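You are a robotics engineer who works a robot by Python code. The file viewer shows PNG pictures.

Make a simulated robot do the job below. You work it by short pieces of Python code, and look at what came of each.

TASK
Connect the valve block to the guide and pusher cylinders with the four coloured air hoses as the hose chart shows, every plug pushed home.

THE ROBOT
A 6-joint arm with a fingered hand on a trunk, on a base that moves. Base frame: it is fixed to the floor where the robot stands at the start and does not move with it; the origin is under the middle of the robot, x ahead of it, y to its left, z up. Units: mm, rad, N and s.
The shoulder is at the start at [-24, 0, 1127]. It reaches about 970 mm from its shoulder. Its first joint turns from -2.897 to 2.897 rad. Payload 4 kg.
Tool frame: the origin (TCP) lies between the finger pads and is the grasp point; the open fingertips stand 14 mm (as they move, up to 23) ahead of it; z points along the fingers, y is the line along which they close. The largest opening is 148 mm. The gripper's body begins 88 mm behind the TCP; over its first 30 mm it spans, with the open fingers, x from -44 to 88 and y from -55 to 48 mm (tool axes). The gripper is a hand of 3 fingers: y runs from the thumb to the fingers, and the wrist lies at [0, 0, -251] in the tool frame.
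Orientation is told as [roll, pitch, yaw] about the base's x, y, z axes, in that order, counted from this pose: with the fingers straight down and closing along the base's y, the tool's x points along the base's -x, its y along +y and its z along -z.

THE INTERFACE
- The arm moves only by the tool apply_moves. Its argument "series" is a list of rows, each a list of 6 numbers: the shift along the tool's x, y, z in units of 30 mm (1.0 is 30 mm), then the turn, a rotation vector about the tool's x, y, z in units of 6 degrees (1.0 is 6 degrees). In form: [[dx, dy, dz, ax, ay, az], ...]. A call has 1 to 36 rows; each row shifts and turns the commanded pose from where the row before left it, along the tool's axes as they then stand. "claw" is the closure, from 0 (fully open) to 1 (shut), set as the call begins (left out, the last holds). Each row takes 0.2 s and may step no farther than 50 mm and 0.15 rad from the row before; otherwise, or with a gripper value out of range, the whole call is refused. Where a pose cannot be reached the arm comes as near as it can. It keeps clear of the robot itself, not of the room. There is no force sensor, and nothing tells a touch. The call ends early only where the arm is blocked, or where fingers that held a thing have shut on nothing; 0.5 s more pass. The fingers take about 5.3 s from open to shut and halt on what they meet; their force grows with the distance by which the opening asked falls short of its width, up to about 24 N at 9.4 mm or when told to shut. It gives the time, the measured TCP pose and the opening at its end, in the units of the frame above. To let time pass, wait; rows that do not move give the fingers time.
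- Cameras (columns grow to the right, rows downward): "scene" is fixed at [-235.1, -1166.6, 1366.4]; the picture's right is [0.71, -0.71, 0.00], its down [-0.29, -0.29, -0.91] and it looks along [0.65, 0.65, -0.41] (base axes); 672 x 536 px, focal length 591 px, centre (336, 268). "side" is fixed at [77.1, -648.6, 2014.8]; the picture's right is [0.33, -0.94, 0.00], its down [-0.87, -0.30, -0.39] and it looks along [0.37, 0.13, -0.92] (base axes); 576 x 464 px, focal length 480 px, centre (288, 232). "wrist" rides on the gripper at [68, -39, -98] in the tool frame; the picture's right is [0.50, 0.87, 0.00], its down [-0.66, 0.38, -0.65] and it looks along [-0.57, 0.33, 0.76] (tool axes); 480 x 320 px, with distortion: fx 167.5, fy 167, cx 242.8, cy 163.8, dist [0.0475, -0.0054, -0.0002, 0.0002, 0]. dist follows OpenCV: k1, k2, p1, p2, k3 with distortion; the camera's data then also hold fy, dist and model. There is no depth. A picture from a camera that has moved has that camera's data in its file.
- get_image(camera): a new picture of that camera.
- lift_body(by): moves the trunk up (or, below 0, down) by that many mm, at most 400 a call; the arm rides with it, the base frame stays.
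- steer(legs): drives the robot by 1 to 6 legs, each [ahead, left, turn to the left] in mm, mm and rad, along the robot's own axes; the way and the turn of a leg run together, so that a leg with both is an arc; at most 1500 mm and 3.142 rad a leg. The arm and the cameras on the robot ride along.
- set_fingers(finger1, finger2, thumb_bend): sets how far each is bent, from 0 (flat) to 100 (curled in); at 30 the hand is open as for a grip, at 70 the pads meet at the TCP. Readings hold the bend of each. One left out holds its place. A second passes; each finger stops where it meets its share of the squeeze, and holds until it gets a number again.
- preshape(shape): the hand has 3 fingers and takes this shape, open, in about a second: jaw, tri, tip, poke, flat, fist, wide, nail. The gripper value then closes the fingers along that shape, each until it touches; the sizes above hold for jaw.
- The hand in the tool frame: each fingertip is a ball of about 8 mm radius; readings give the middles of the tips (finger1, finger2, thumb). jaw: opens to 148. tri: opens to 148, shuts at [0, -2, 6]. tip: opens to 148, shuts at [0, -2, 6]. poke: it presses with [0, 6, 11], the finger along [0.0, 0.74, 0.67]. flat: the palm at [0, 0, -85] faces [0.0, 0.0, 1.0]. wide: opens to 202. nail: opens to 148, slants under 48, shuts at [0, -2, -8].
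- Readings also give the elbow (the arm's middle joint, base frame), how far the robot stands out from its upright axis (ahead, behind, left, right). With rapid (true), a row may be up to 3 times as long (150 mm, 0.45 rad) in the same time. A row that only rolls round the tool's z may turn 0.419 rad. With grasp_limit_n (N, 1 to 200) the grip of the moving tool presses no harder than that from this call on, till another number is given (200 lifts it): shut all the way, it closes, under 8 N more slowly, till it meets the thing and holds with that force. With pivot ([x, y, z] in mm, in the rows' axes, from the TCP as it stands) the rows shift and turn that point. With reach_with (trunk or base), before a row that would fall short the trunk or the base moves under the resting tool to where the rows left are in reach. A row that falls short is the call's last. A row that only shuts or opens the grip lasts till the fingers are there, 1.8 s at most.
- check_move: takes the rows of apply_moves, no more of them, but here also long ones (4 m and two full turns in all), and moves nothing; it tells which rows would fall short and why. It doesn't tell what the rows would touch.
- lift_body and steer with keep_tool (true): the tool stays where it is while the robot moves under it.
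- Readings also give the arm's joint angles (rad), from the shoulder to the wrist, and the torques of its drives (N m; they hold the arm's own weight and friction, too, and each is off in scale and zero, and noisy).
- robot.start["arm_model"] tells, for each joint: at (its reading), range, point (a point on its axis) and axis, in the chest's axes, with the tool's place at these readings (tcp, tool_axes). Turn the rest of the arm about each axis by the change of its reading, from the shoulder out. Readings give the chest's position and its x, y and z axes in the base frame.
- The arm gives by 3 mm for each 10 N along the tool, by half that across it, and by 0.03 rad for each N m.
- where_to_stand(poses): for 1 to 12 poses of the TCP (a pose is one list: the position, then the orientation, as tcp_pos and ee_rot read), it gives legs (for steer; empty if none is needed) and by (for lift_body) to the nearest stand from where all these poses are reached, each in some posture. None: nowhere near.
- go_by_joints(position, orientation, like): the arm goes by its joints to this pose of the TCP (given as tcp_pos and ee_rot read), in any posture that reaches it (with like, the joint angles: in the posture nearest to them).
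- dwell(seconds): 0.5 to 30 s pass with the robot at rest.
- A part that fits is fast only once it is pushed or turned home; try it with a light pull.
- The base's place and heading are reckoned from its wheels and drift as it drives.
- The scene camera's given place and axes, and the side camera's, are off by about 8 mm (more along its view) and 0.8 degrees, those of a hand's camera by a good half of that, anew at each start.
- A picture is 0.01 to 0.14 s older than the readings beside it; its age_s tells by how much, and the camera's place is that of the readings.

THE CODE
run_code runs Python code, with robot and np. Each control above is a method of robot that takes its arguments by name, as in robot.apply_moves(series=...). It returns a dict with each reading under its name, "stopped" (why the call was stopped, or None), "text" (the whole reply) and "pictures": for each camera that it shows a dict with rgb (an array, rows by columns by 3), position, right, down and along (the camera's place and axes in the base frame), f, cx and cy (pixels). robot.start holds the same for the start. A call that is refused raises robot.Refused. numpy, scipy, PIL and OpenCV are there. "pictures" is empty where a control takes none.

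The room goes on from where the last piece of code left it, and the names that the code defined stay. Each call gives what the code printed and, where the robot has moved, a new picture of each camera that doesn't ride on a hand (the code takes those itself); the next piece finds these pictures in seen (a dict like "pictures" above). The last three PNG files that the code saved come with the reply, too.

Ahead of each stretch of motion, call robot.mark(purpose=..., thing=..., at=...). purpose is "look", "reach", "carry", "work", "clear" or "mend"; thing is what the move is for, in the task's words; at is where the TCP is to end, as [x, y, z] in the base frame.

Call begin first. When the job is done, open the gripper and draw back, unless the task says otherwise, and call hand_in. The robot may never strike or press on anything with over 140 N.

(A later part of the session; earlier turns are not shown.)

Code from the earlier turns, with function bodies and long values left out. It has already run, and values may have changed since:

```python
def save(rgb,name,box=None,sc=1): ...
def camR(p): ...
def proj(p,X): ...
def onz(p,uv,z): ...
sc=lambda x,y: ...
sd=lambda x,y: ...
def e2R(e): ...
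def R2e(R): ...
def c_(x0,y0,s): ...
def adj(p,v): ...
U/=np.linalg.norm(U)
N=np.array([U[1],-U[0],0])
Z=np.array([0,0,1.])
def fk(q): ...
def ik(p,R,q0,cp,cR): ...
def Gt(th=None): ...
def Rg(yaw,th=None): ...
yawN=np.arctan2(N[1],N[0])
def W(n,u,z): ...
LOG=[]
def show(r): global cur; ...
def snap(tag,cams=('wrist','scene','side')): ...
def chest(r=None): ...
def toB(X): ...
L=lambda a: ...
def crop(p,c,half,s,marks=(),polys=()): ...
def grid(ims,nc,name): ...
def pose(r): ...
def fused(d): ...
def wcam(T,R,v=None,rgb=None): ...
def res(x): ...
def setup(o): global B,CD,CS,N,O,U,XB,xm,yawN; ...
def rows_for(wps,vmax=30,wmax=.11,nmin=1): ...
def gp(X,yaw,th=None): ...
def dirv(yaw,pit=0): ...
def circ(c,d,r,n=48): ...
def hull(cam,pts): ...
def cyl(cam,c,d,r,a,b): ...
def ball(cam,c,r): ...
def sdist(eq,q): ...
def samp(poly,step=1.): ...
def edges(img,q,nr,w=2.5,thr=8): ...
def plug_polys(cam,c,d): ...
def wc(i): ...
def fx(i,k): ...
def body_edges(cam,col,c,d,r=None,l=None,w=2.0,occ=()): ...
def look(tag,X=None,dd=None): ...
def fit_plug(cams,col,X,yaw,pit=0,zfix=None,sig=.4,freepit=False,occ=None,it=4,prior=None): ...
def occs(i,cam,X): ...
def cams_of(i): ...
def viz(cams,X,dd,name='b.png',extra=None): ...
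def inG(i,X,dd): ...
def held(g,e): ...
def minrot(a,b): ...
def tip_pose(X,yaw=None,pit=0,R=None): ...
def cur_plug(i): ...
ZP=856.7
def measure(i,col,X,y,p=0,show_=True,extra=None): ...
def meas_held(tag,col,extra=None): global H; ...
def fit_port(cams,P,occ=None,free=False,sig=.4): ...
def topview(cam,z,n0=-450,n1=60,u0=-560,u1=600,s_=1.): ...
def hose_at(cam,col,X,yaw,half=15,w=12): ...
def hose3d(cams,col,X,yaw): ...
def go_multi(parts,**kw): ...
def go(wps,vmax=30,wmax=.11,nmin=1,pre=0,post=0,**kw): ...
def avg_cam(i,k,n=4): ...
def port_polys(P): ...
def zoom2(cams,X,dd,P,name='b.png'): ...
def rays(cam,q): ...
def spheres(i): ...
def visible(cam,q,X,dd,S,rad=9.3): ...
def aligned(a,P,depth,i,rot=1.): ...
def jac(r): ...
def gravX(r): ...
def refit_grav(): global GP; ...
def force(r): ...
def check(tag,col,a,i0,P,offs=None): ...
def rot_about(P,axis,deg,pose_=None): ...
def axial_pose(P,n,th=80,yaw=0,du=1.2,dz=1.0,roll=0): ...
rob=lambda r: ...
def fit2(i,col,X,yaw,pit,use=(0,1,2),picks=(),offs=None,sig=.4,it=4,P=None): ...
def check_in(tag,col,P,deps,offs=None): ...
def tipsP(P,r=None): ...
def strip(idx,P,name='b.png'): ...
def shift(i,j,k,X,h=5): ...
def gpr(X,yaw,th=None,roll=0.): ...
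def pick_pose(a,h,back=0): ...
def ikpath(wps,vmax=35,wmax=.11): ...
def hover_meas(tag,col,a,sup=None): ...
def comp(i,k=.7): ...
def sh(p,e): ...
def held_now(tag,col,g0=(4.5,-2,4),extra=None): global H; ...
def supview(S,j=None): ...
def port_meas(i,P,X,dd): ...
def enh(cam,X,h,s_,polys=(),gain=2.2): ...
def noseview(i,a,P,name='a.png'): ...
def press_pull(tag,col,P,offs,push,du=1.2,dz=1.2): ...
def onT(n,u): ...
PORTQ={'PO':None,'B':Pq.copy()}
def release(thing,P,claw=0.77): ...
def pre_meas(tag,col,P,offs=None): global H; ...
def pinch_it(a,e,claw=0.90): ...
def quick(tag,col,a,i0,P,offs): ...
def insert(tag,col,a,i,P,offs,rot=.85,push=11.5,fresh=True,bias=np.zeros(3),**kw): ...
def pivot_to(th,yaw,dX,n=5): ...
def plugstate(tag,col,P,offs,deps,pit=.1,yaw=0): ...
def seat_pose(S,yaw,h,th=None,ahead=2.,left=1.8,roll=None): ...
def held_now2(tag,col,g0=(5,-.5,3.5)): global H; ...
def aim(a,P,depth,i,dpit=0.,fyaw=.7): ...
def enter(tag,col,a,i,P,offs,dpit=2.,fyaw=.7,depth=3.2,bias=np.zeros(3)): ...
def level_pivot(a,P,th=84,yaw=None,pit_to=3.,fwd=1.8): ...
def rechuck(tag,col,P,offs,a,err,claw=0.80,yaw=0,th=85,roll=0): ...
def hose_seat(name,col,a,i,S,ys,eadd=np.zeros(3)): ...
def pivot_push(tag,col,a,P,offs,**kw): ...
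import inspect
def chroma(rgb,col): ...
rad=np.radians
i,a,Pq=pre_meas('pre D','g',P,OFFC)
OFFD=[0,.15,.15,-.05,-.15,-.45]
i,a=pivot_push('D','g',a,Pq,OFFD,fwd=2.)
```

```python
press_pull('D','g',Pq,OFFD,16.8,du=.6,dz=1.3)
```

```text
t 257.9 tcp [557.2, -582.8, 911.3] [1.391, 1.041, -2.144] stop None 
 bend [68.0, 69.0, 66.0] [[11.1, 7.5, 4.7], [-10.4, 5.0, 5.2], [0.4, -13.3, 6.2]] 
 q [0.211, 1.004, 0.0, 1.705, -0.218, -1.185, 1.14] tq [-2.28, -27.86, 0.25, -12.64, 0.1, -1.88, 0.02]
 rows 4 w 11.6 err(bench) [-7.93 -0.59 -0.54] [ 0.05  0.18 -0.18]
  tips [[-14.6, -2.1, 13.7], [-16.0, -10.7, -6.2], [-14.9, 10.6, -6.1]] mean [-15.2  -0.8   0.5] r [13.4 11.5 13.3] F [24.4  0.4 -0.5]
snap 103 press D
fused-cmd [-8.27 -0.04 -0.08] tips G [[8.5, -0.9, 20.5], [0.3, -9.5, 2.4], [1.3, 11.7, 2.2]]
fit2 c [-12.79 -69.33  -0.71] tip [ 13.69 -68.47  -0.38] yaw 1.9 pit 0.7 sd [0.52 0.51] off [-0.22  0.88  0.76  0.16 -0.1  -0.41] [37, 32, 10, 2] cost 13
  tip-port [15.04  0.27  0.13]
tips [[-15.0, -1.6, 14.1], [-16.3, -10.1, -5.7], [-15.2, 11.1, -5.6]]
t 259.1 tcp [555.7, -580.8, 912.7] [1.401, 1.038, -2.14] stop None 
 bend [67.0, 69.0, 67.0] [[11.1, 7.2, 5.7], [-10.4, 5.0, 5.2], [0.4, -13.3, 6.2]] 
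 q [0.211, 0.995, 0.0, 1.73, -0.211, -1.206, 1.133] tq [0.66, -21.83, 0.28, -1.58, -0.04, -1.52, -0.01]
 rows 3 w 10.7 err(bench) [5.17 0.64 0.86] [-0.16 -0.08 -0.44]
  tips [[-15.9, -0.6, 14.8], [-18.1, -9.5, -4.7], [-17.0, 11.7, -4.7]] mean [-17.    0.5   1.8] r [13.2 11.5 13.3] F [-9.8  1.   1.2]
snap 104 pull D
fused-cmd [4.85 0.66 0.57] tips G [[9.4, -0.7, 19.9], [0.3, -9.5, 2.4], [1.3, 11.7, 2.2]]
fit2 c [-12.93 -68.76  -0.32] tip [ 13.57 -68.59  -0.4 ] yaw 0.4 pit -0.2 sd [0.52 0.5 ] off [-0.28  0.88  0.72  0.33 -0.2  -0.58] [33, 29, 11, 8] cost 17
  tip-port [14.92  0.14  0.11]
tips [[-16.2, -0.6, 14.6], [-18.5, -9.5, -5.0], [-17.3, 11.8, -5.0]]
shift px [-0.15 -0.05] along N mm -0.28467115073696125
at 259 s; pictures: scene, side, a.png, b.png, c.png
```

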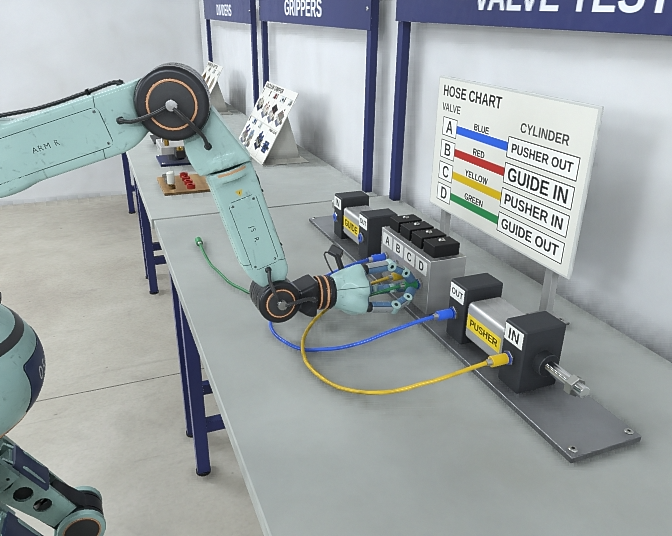

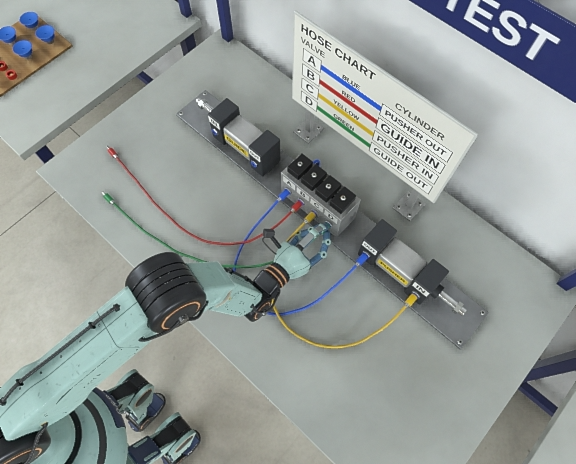

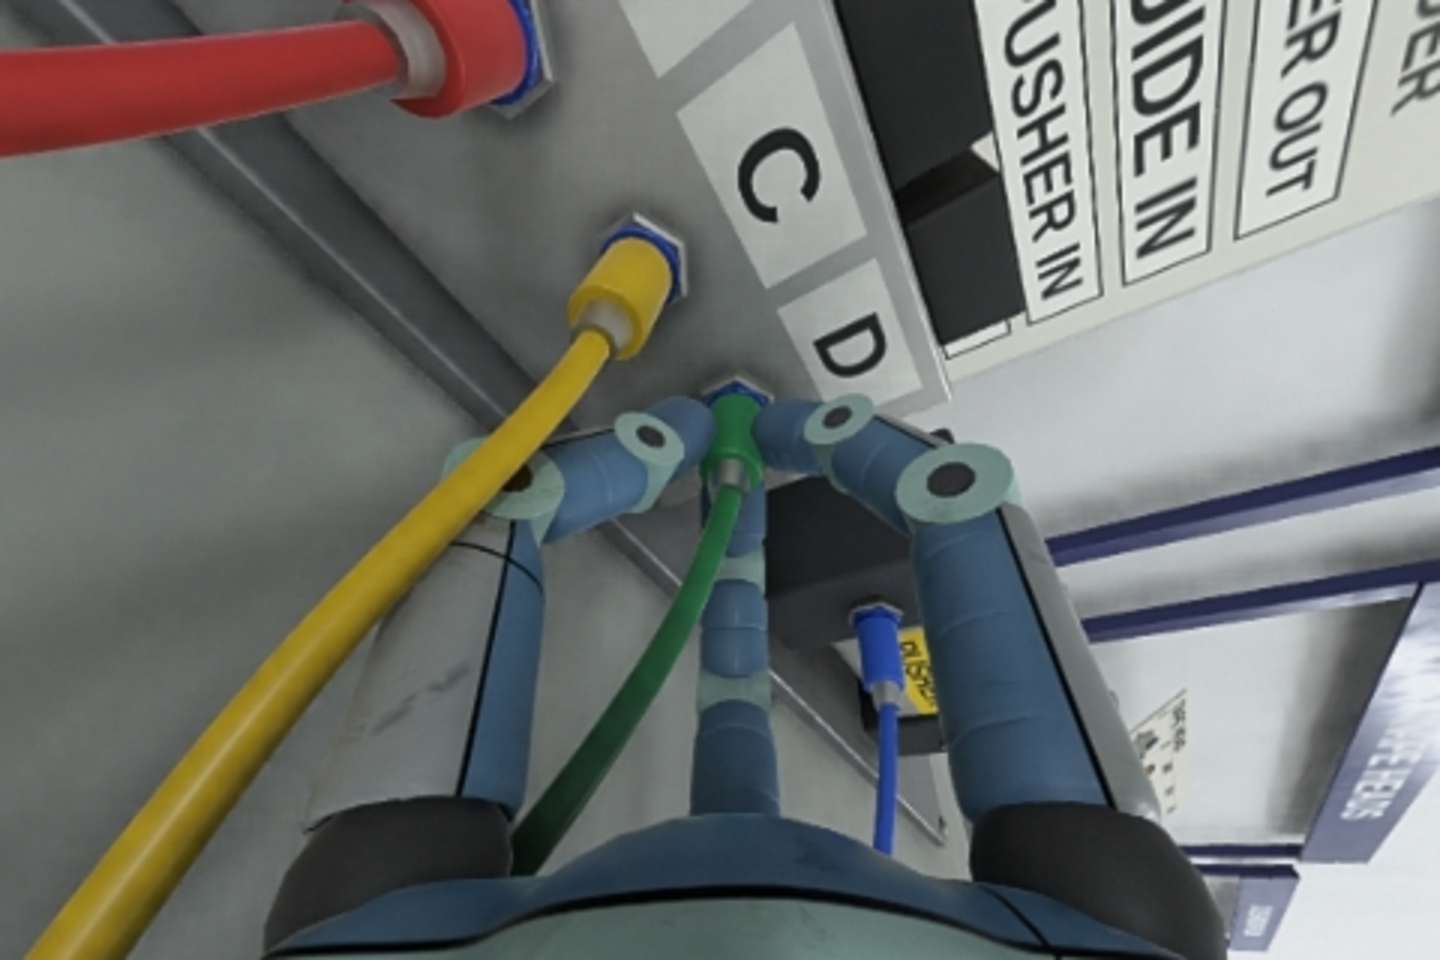

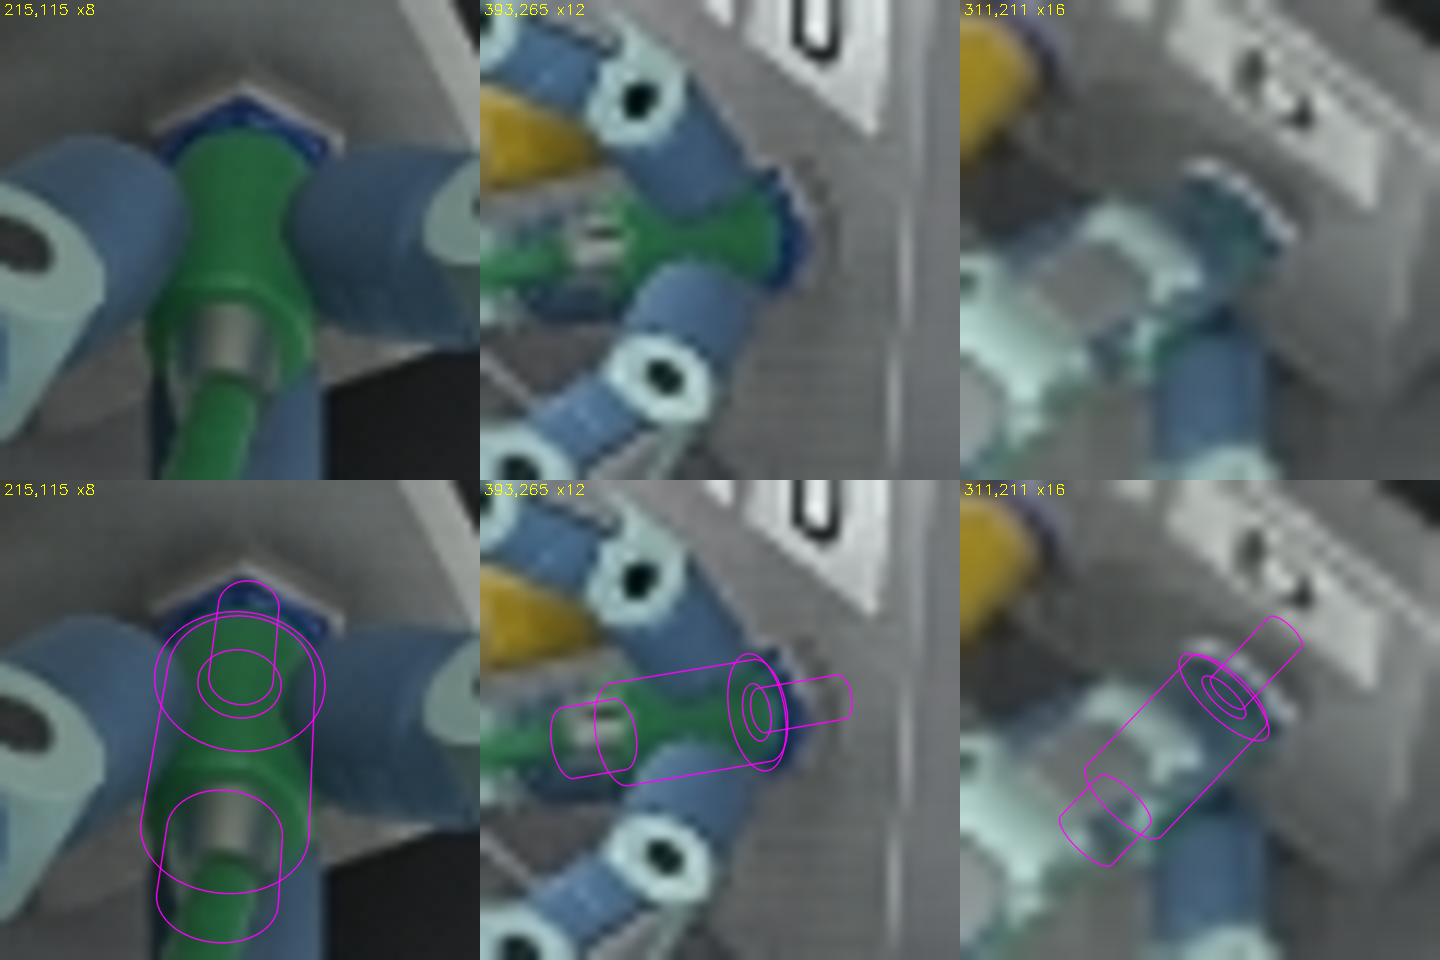

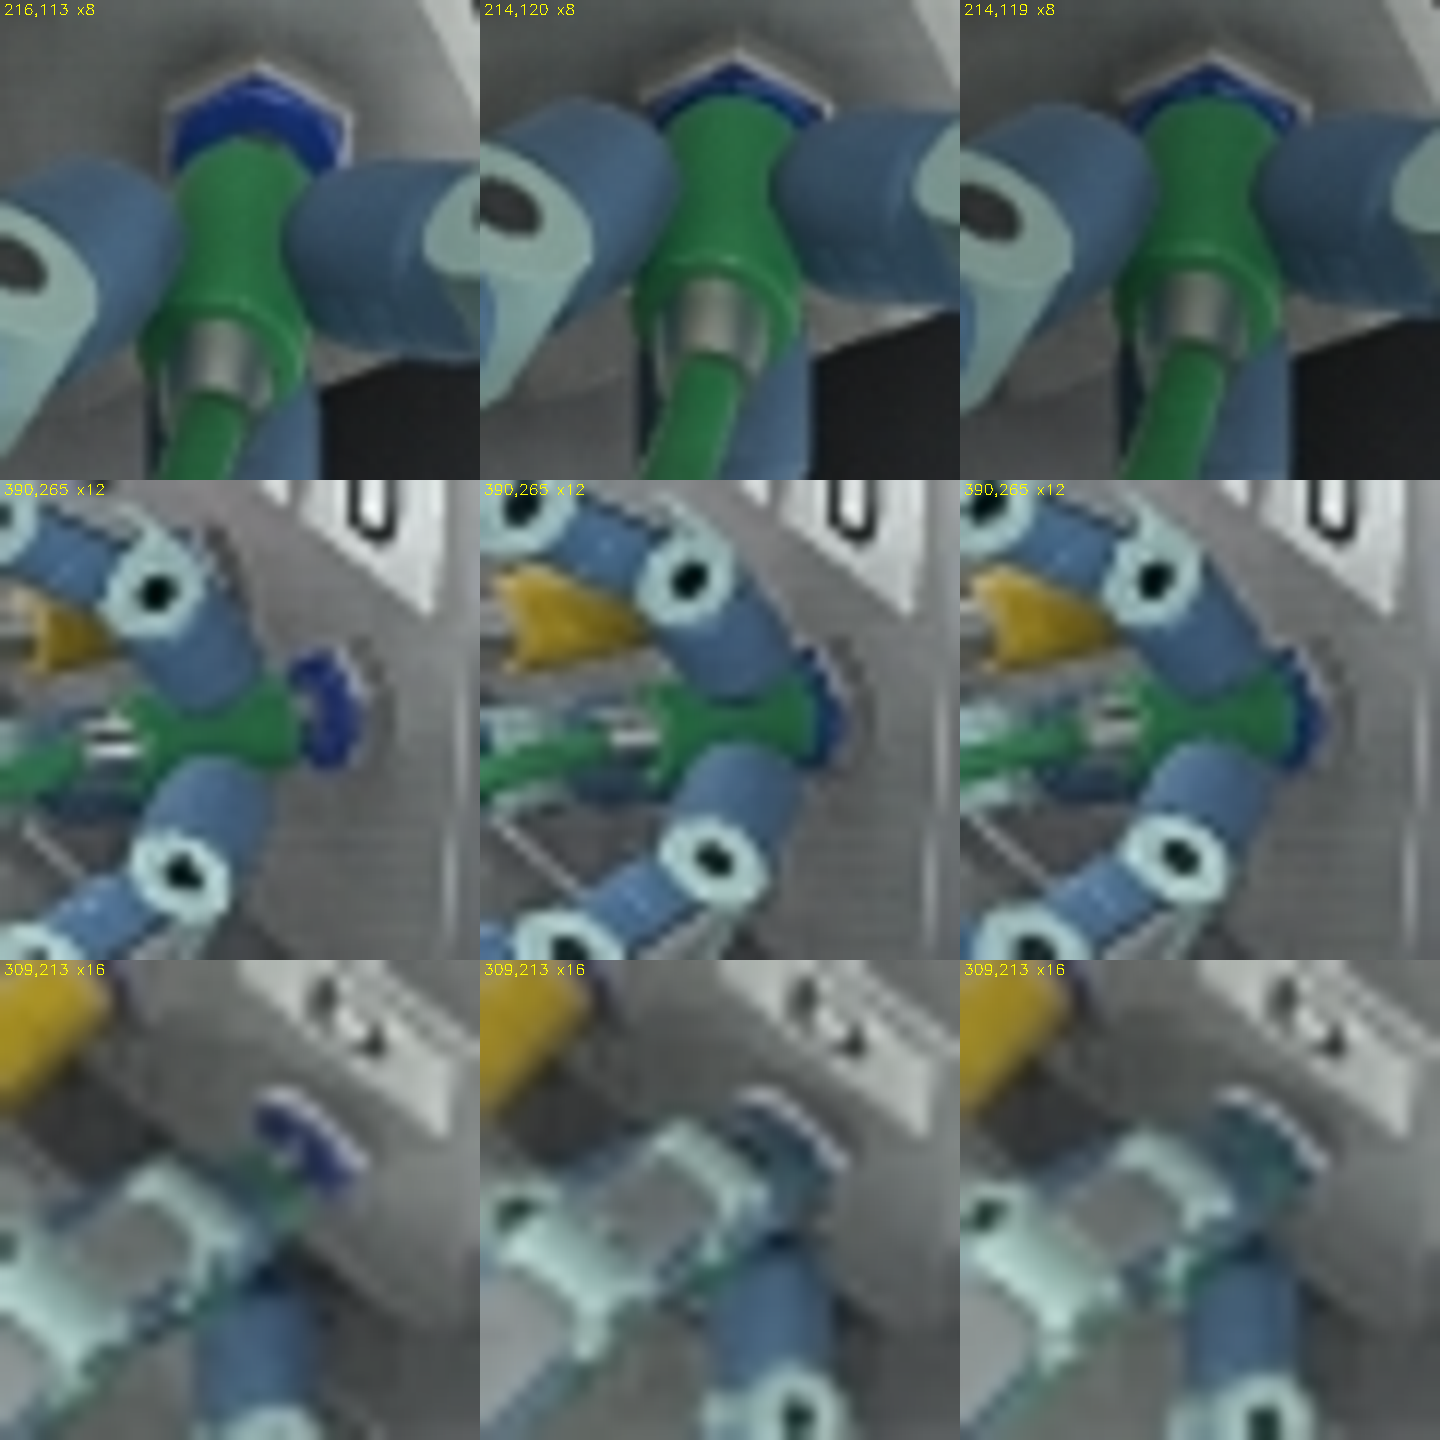

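```python
w1=release('green hose plug',Pq,claw=0.80)
go([gpr(Pq-30*N+16*Z,yawN,81),gpr(Pq-56*N+56*Z,yawN,72)],vmax=25)
print(force(cur))
snap('clear D');i=len(LOG)-1
save(LOG[i]['wrist']['rgb'],'a.png',None,2)
save(topview(fx(i,'side'),ZP,u0=-450,u1=700,s_=1.25),'b.png')
sd=fx(i,'side')
rL=fit_plug([sd],'r',onT(-220,531),yawN+rad(85),zfix=ZP)
gL=fit_plug([sd],'g',onT(-314,492),yawN+rad(85),zfix=ZP)
```

```text
t 260.2 tcp [556.0, -581.3, 913.3] [1.398, 1.041, -2.14] stop None 
 bend [62.0, 62.0, 60.0] [[20.0, 11.9, 6.1], [-19.7, 12.6, 6.1], [-0.6, -24.6, 5.4]] 
 q [0.209, 0.997, 0.0, 1.723, -0.211, -1.201, 1.134] tq [0.31, -22.96, 0.17, -4.19, -0.1, -1.14, 0.05]
 rows 3 w 33.9 err(bench) [1.64 0.3  1.46] [ 0.02 -0.02 -0.3 ]
  tips [[-14.1, -0.6, 25.4], [-17.2, -21.1, -8.5], [-17.8, 20.7, -10.5]] mean [-16.4  -0.3   2.2] r [23.3 23.4 24.6] F [ 0.5  0.9 -1.2]
t 261.5 tcp [523.2, -565.8, 978.6] [0.992, 0.97, -2.483] stop None 
 bend [62.0, 62.0, 62.0] [[20.0, 11.9, 6.1], [-18.9, 12.7, 5.7], [0.3, -23.5, 5.8]] 
 q [0.227, 0.677, 0.0, 1.932, -0.276, -0.873, 1.194] tq [0.99, -21.1, 0.17, -4.66, 0.08, -1.26, 0.09]
 rows 4 w 29.9 err(bench) [0.5  0.71 1.85] [ 0.15  0.01 -0.24]
[-2.03  0.32  0.69]
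snap 105 clear D
plug [615.38  44.22 856.7 ] [-221.18  527.45  -54.34] yaw 85.67567376289335 pit -1.3837160906406327e-05 off [-0.   -0.01] [14]
plug [516.14  49.16 856.7 ] [-314.    492.    -54.34] yaw 85.0 pit 0.0 off [0. 0.] [0]
at 261 s; pictures: scene, side, a.png, b.png
```

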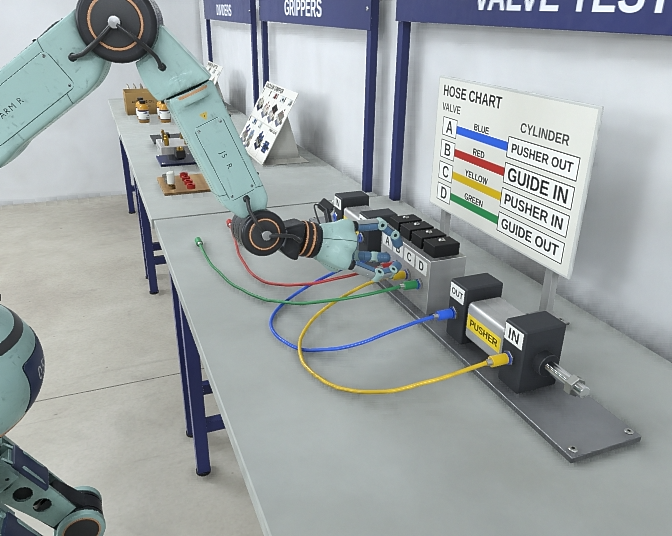

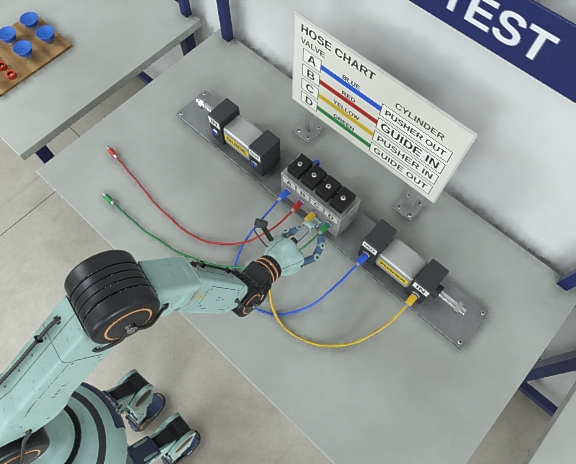

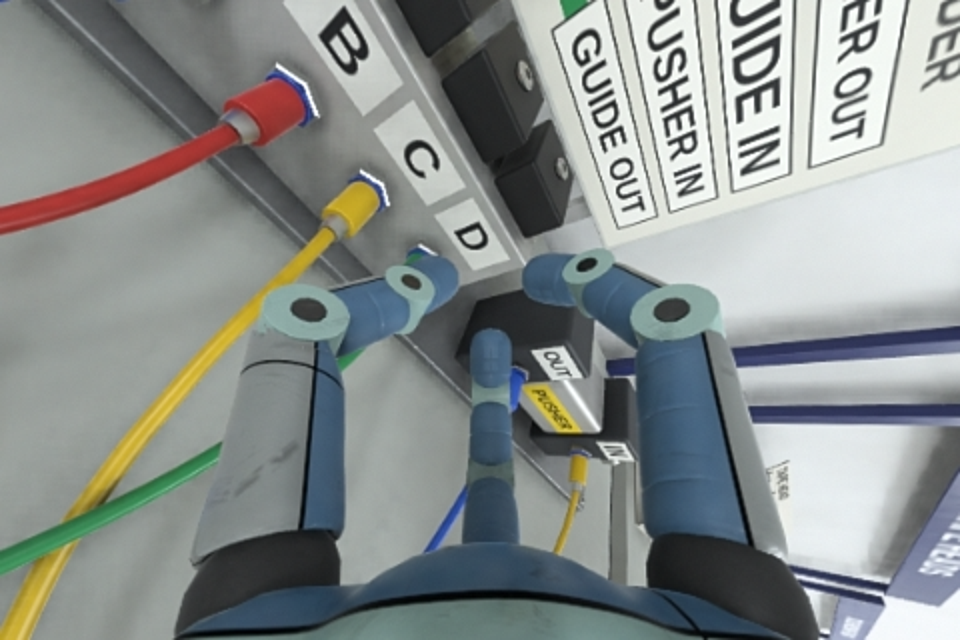

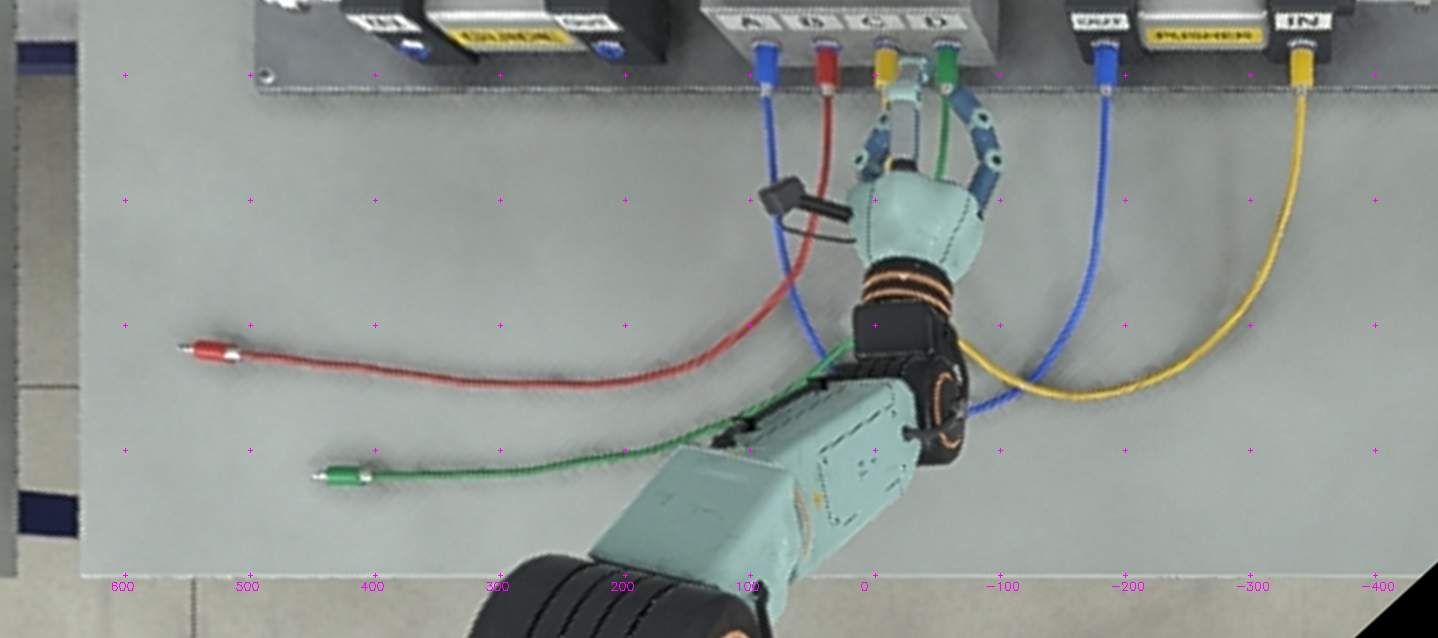

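```python
from scipy.optimize import minimize
from scipy.interpolate import splprep,splev
import cv2
gL=fit_plug([sd],'g',onT(-320,425),yawN+rad(90),zfix=ZP)
def resamp(pts,n=40):
    tck,u_=splprep(np.array(pts,float).T,s=0,k=min(3,len(pts)-1));p=np.array(splev(np.linspace(0,1,600),tck)).T;d=np.r_[0,np.cumsum(np.linalg.norm(np.diff(p,axis=0),axis=1))]
    t=np.linspace(0,d[-1],n+1);return np.c_[np.interp(t,d,p[:,0]),np.interp(t,d,p[:,1])],d[-1]/n
def rodsim(pts,path,Lf=110,free_len=140):
    p,l=resamp(pts);th=np.unwrap(np.arctan2(*np.diff(p,axis=0).T[::-1]));p0=p[0];n=len(th)
    pos=lambda th:p0+l*np.cumsum(np.c_[np.cos(th),np.sin(th)],0)
    w=np.clip((np.arange(1,n+1)*l-free_len)/60,0,1)*l/Lf**3;out=[np.r_[[p0],pos(th)]];cur_=np.r_[pos(th)[-1],th[-1]];ms=[]
    for tg in path:
        tg=np.array([tg[0],tg[1],rad(tg[2])]);k=int(np.linalg.norm(tg[:2]-cur_[:2])/8)+1
        for f in np.arange(1,k+1)/k:
            t=cur_+(tg-cur_)*f;x0=pos(th)
            def E(th):
                x=pos(th);d=x-x0;r=np.sqrt((d**2).sum(1)+.05);dth=np.diff(th);e=x[-1]-t[:2]
                v=.5*(dth**2).sum()/l+(w*r).sum()+2e-4*(e@e)+(th[-1]-t[2])**2+th[0]**2
                gx=(w/r)[:,None]*d;gx[-1]+=4e-4*e;c=np.cumsum(gx[::-1],0)[::-1];g=l*(-np.sin(th)*c[:,0]+np.cos(th)*c[:,1]);g[1:]+=dth/l;g[:-1]-=dth/l;g[-1]+=2*(th[-1]-t[2]);g[0]+=2*th[0]
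                return v*1e3,g*1e3
            th=minimize(E,th,jac=True,method='BFGS',options=dict(maxiter=400)).x
        cur_=tg;out.append(np.r_[[p0],pos(th)]);ms.append(round((th[-1]-th[-2])/l*1000,1))
    print('end curvature 1/m',ms);return out
def drawsim(im,outs,u1=700,s_=1.25):
    im=im.copy()
    for k,o in enumerate(outs):
        q=np.c_[(u1-o[:,1])*s_,(60-o[:,0])*s_].astype(np.int32);cv2.polylines(im,[q],False,[(0,0,0),(255,255,255),(255,0,255),(0,255,255),(255,128,0),(128,0,255),(255,255,0)][k%7],1,cv2.LINE_AA)
    return im
red=[(-14,23),(-60,24),(-110,32),(-160,56),(-200,93),(-236,160),(-247,260),(-243,340),(-234,410),(-220,530)]
tv=topview(fx(i,'side'),ZP,u0=-450,u1=700,s_=1.25)
o1=rodsim(red,[(-270,490,105),(-320,429,123),(-260,430,75),(-150,380,20),(-40,338,0)])
o2=rodsim(red,[(-275,470,105),(-320,372,119),(-260,400,75),(-150,370,20),(-40,338,0)])
save(drawsim(tv,o1),'a.png');save(drawsim(tv,o2),'b.png')
```

```text
plug [481.55 -12.47 856.7 ] [-320.83  421.65  -54.34] yaw 89.22224015405597 pit -4.554260541217311e-06 off [-0.   -0.01] [16]
end curvature 1/m [np.float64(0.8), np.float64(-0.4), np.float64(-3.3), np.float64(-3.2), np.float64(0.3)]
end curvature 1/m [np.float64(1.4), np.float64(0.3), np.float64(-7.0), np.float64(-6.1), np.float64(-1.2)]
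at 261 s; pictures: a.png, b.png
```

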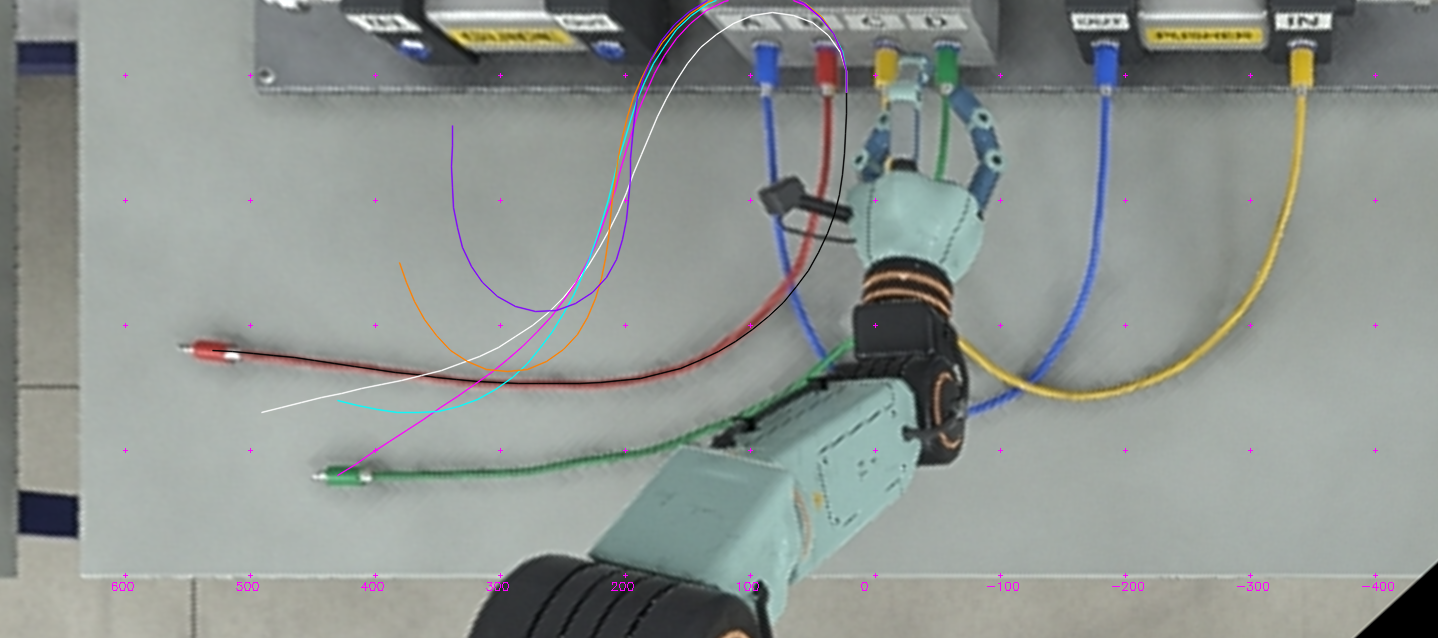

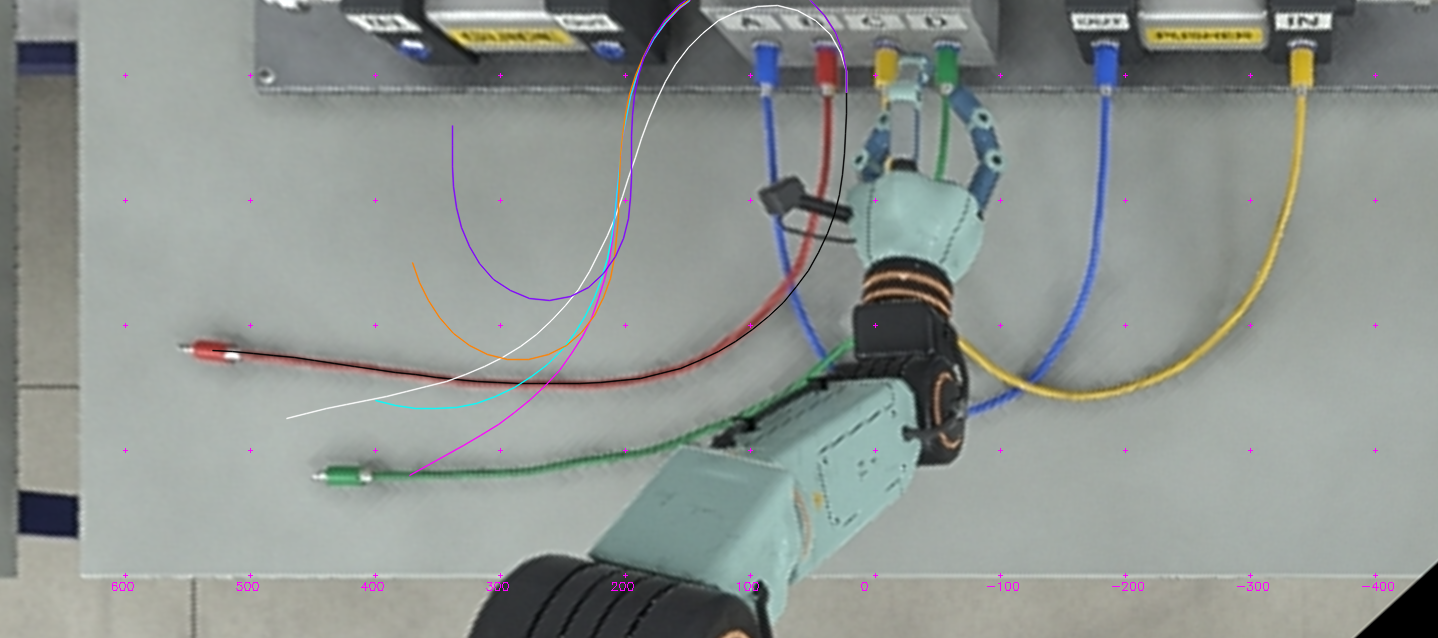

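```python
src=inspect.getsource(rodsim).replace('th[0]**2','(th[0]-np.pi)**2').replace('2*th[0]','2*(th[0]-np.pi)').replace('ms.append(round((th[-1]-th[-2])/l*1000,1))','ms.append(round(float(th[-1]-th[-2])/float(l)*1000,1))');exec(src)
red=[(-14,23),(-60,25),(-110,36),(-160,59),(-200,97),(-236,165),(-247,260),(-243,340),(-234,410),(-220,530)]
o1=rodsim(red,[(-270,490,105),(-320,429,123),(-260,430,75),(-150,380,20),(-40,338,0)])
o2=rodsim(red,[(-275,470,105),(-320,372,119),(-260,400,75),(-150,370,20),(-40,338,0)])
save(drawsim(tv,o1),'a.png');save(drawsim(tv,o2),'b.png')
```

```text
end curvature 1/m [32.0, 16.6, 37.3, 35.8, 23.8]
end curvature 1/m [32.4, 18.2, 30.4, 33.6, 23.9]
at 261 s; pictures: a.png, b.png
```

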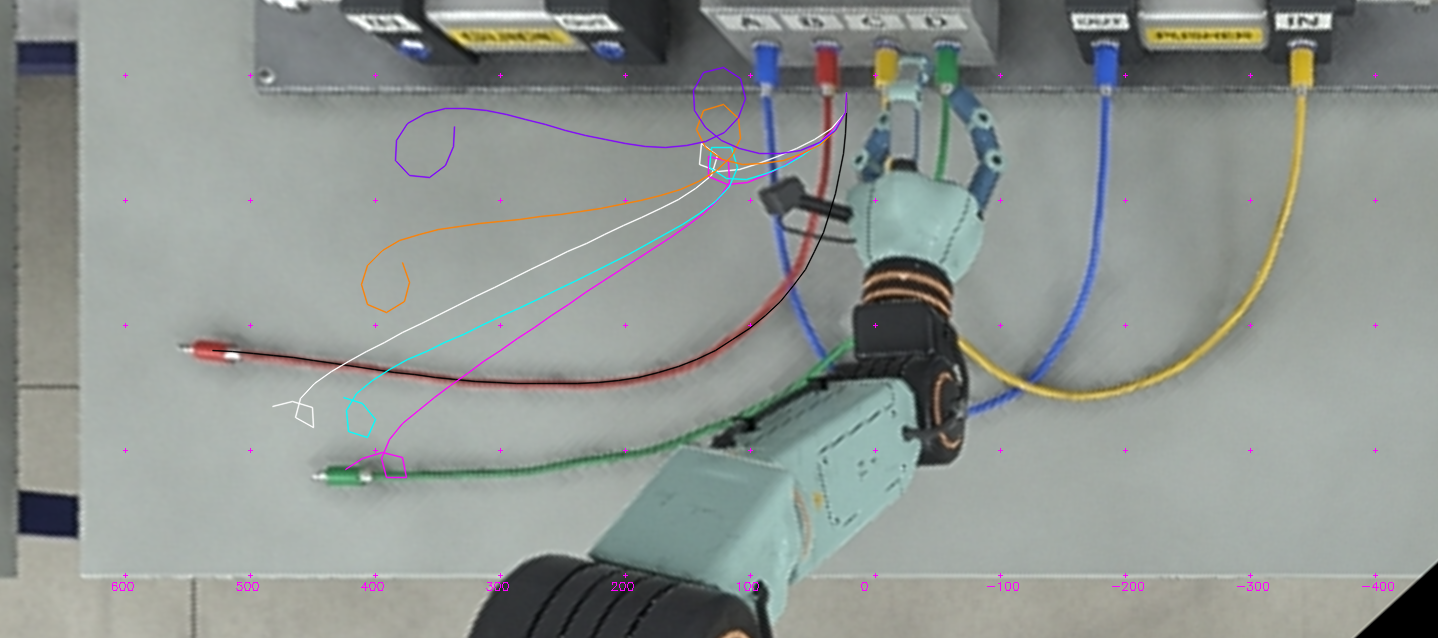

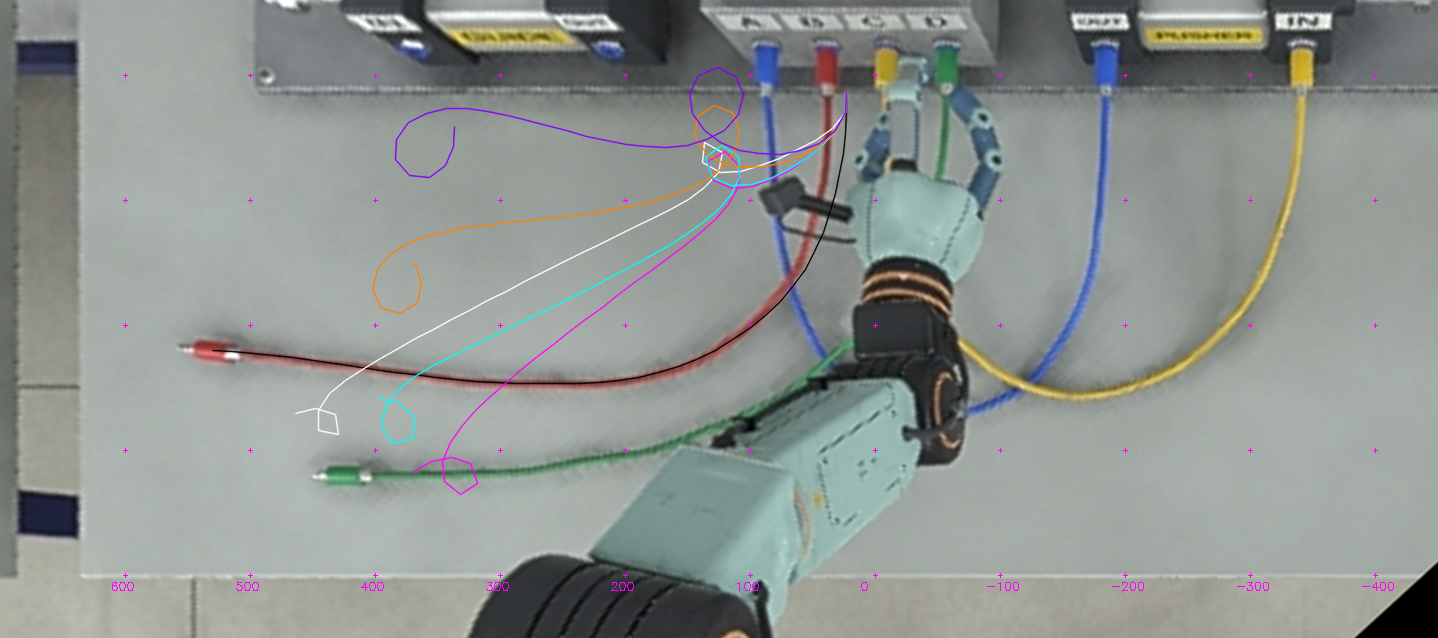

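```python
src=src.replace(';p0=p[0];n=len(th)',';th=th+2*np.pi*np.round((np.pi-th[0])/2/np.pi);p0=p[0];n=len(th)');exec(src)
o1=rodsim(red,[(-270,490,105),(-320,429,123),(-260,430,75),(-150,380,20),(-40,338,0)])
o2=rodsim(red,[(-275,470,105),(-320,372,119),(-260,400,75),(-150,370,20),(-40,338,0)])
save(drawsim(tv,o1),'a.png');save(drawsim(tv,o2),'b.png')
```

```text
end curvature 1/m [-3.4, -8.6, -6.2, -7.0, -6.2]
end curvature 1/m [-3.5, -6.3, -1.4, -7.4, -6.7]
at 261 s; pictures: a.png, b.png
```

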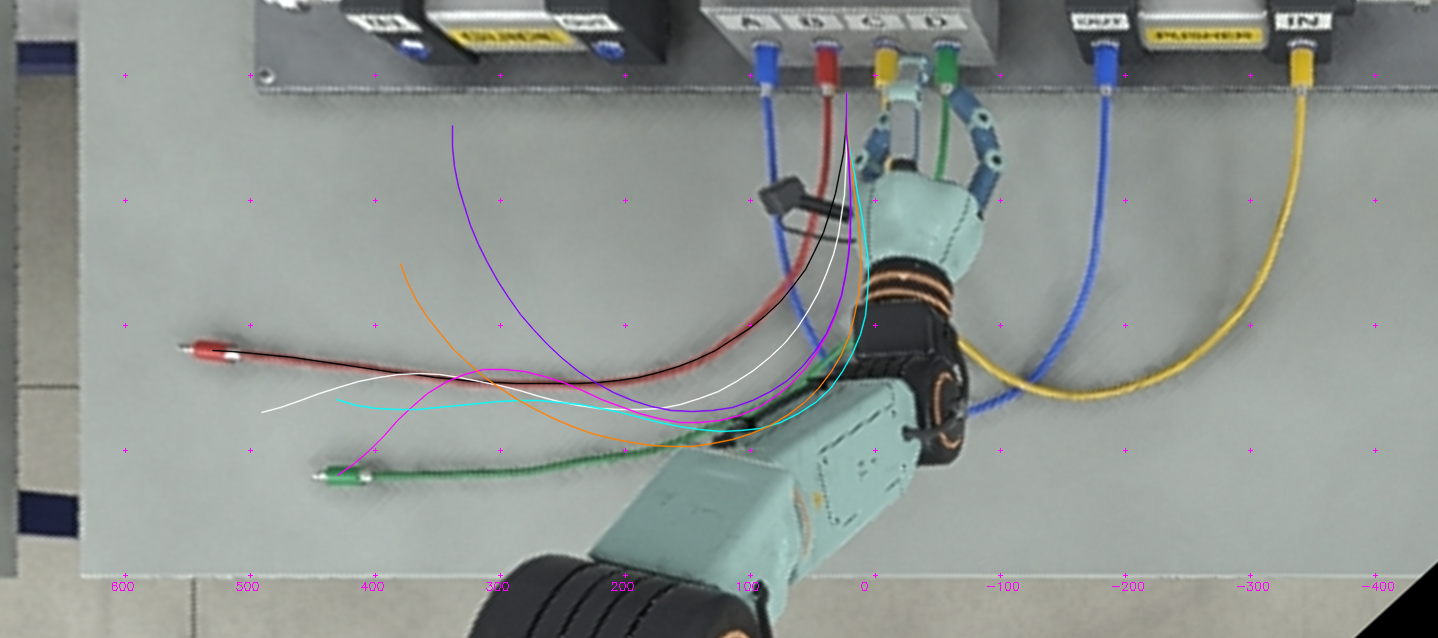

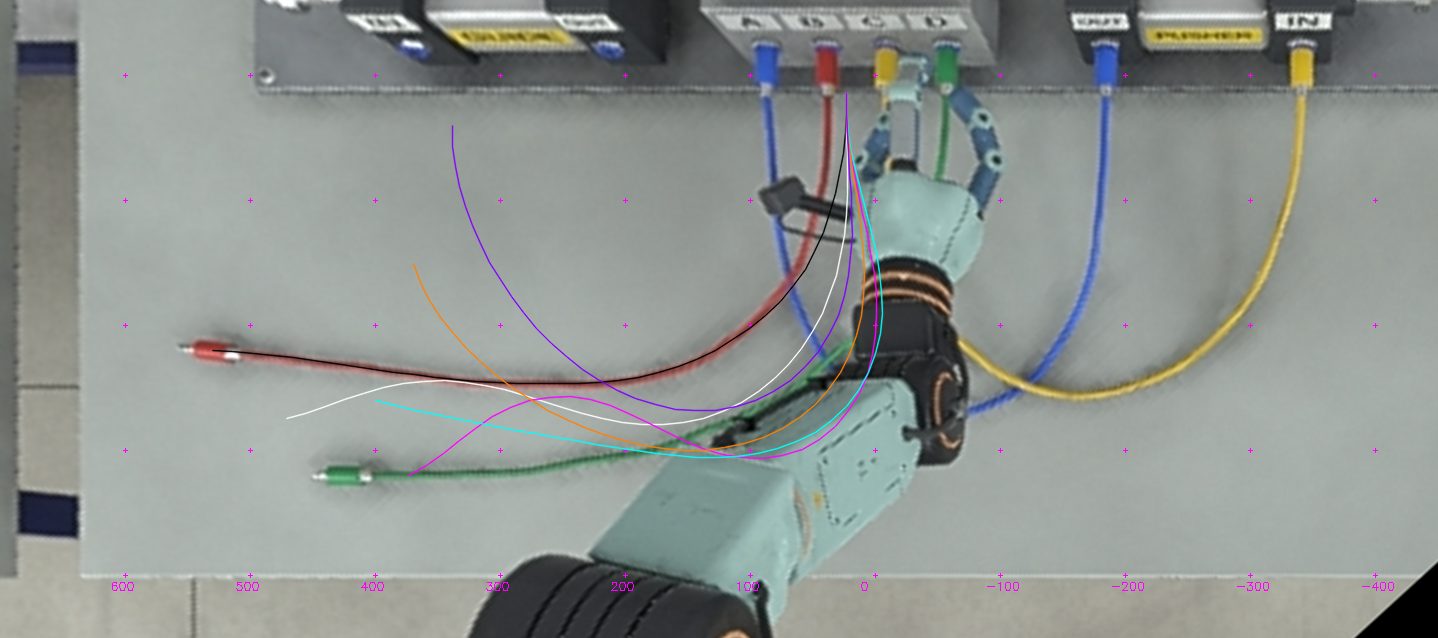

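```python
rL=(rL[0]+4*U,rL[1],0.);gL=(gL[0]+4*U,gL[1],0.)
wps=[gpr(W(-100,10,66),yawN+rad(12),70),gpr(W(-185,330,40),yawN+rad(58),66),pick_pose(rL,28,6)]
ikpath(wps+[pick_pose(rL,0),seat_pose(gL[0],yawN+rad(118),25),seat_pose(gL[0],yawN+rad(118),7)],vmax=40)
robot.mark(purpose='reach',thing='red hose plug',at=L(pick_pose(rL,0.4)[0]))
go(wps,vmax=40,wmax=.11,claw=0.775)
i,rL=hover_meas('hover rL','r',rL)
cams=cams_of(i);gL=fit_plug(cams,'g',gL[0],gL[1],zfix=ZP);gw=fit_plug(cams[:1],'g',gL[0],gL[1],zfix=ZP)
grid([crop(c,proj(c,gL[0]),h,s_,(),plug_polys(c,gL[0],dirv(gL[1]))) for c,h,s_ in zip(cams,(40,20,15),(6,12,16))],3,'c.png')
```

```text
rows 28 err 0.0 min [-0.45  0.56  0.    1.35 -2.   -1.26  1.2 ] max [ 0.22  1.05  0.    2.14 -0.32 -0.83  1.79] step [0.07 0.09 0.   0.14 0.13 0.07 0.1 ]
t 266.0 tcp [613.9, 37.8, 895.4] [0.756, 0.919, -1.173] stop None 
 bend [61.0, 61.0, 61.0] [[21.6, 11.5, 5.7], [-21.0, 12.1, 6.2], [0.6, -24.9, 5.7]] 
 q [-0.449, 0.976, 0.0, 1.429, -1.471, -0.864, 1.778] tq [-1.44, -23.78, 0.07, -5.88, 0.5, -0.92, 0.06]
 rows 20 w 32.9 err(bench) [1.81 2.06 0.17] [-0.2   0.14 -0.03]
snap 106 hover rL
fused-cmd [1.14 1.43 0.42]
plug [617.39  50.9  856.69] [-222.03  534.37  -54.35] yaw 83.73181154564857 pit -0.0007188223635719045 off [ 0.03  0.23 -0.72 -0.2  -0.26 -0.18] [29, 3, 7]
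plug [481.51 -12.89 856.7 ] [-320.7   421.25  -54.34] yaw 88.0980274483378 pit -9.559665371980012e-05 off [ 0.   -0.   -0.   -0.02  0.    0.  ] [0, 14, 0]
plug [481.51 -12.89 856.7 ] [-320.7   421.25  -54.34] yaw 88.0980274483378 pit 8.31939838816568e-26 off [ 0. -0.] [0]
at 266 s; pictures: scene, side, b.png, a.png, c.png
```

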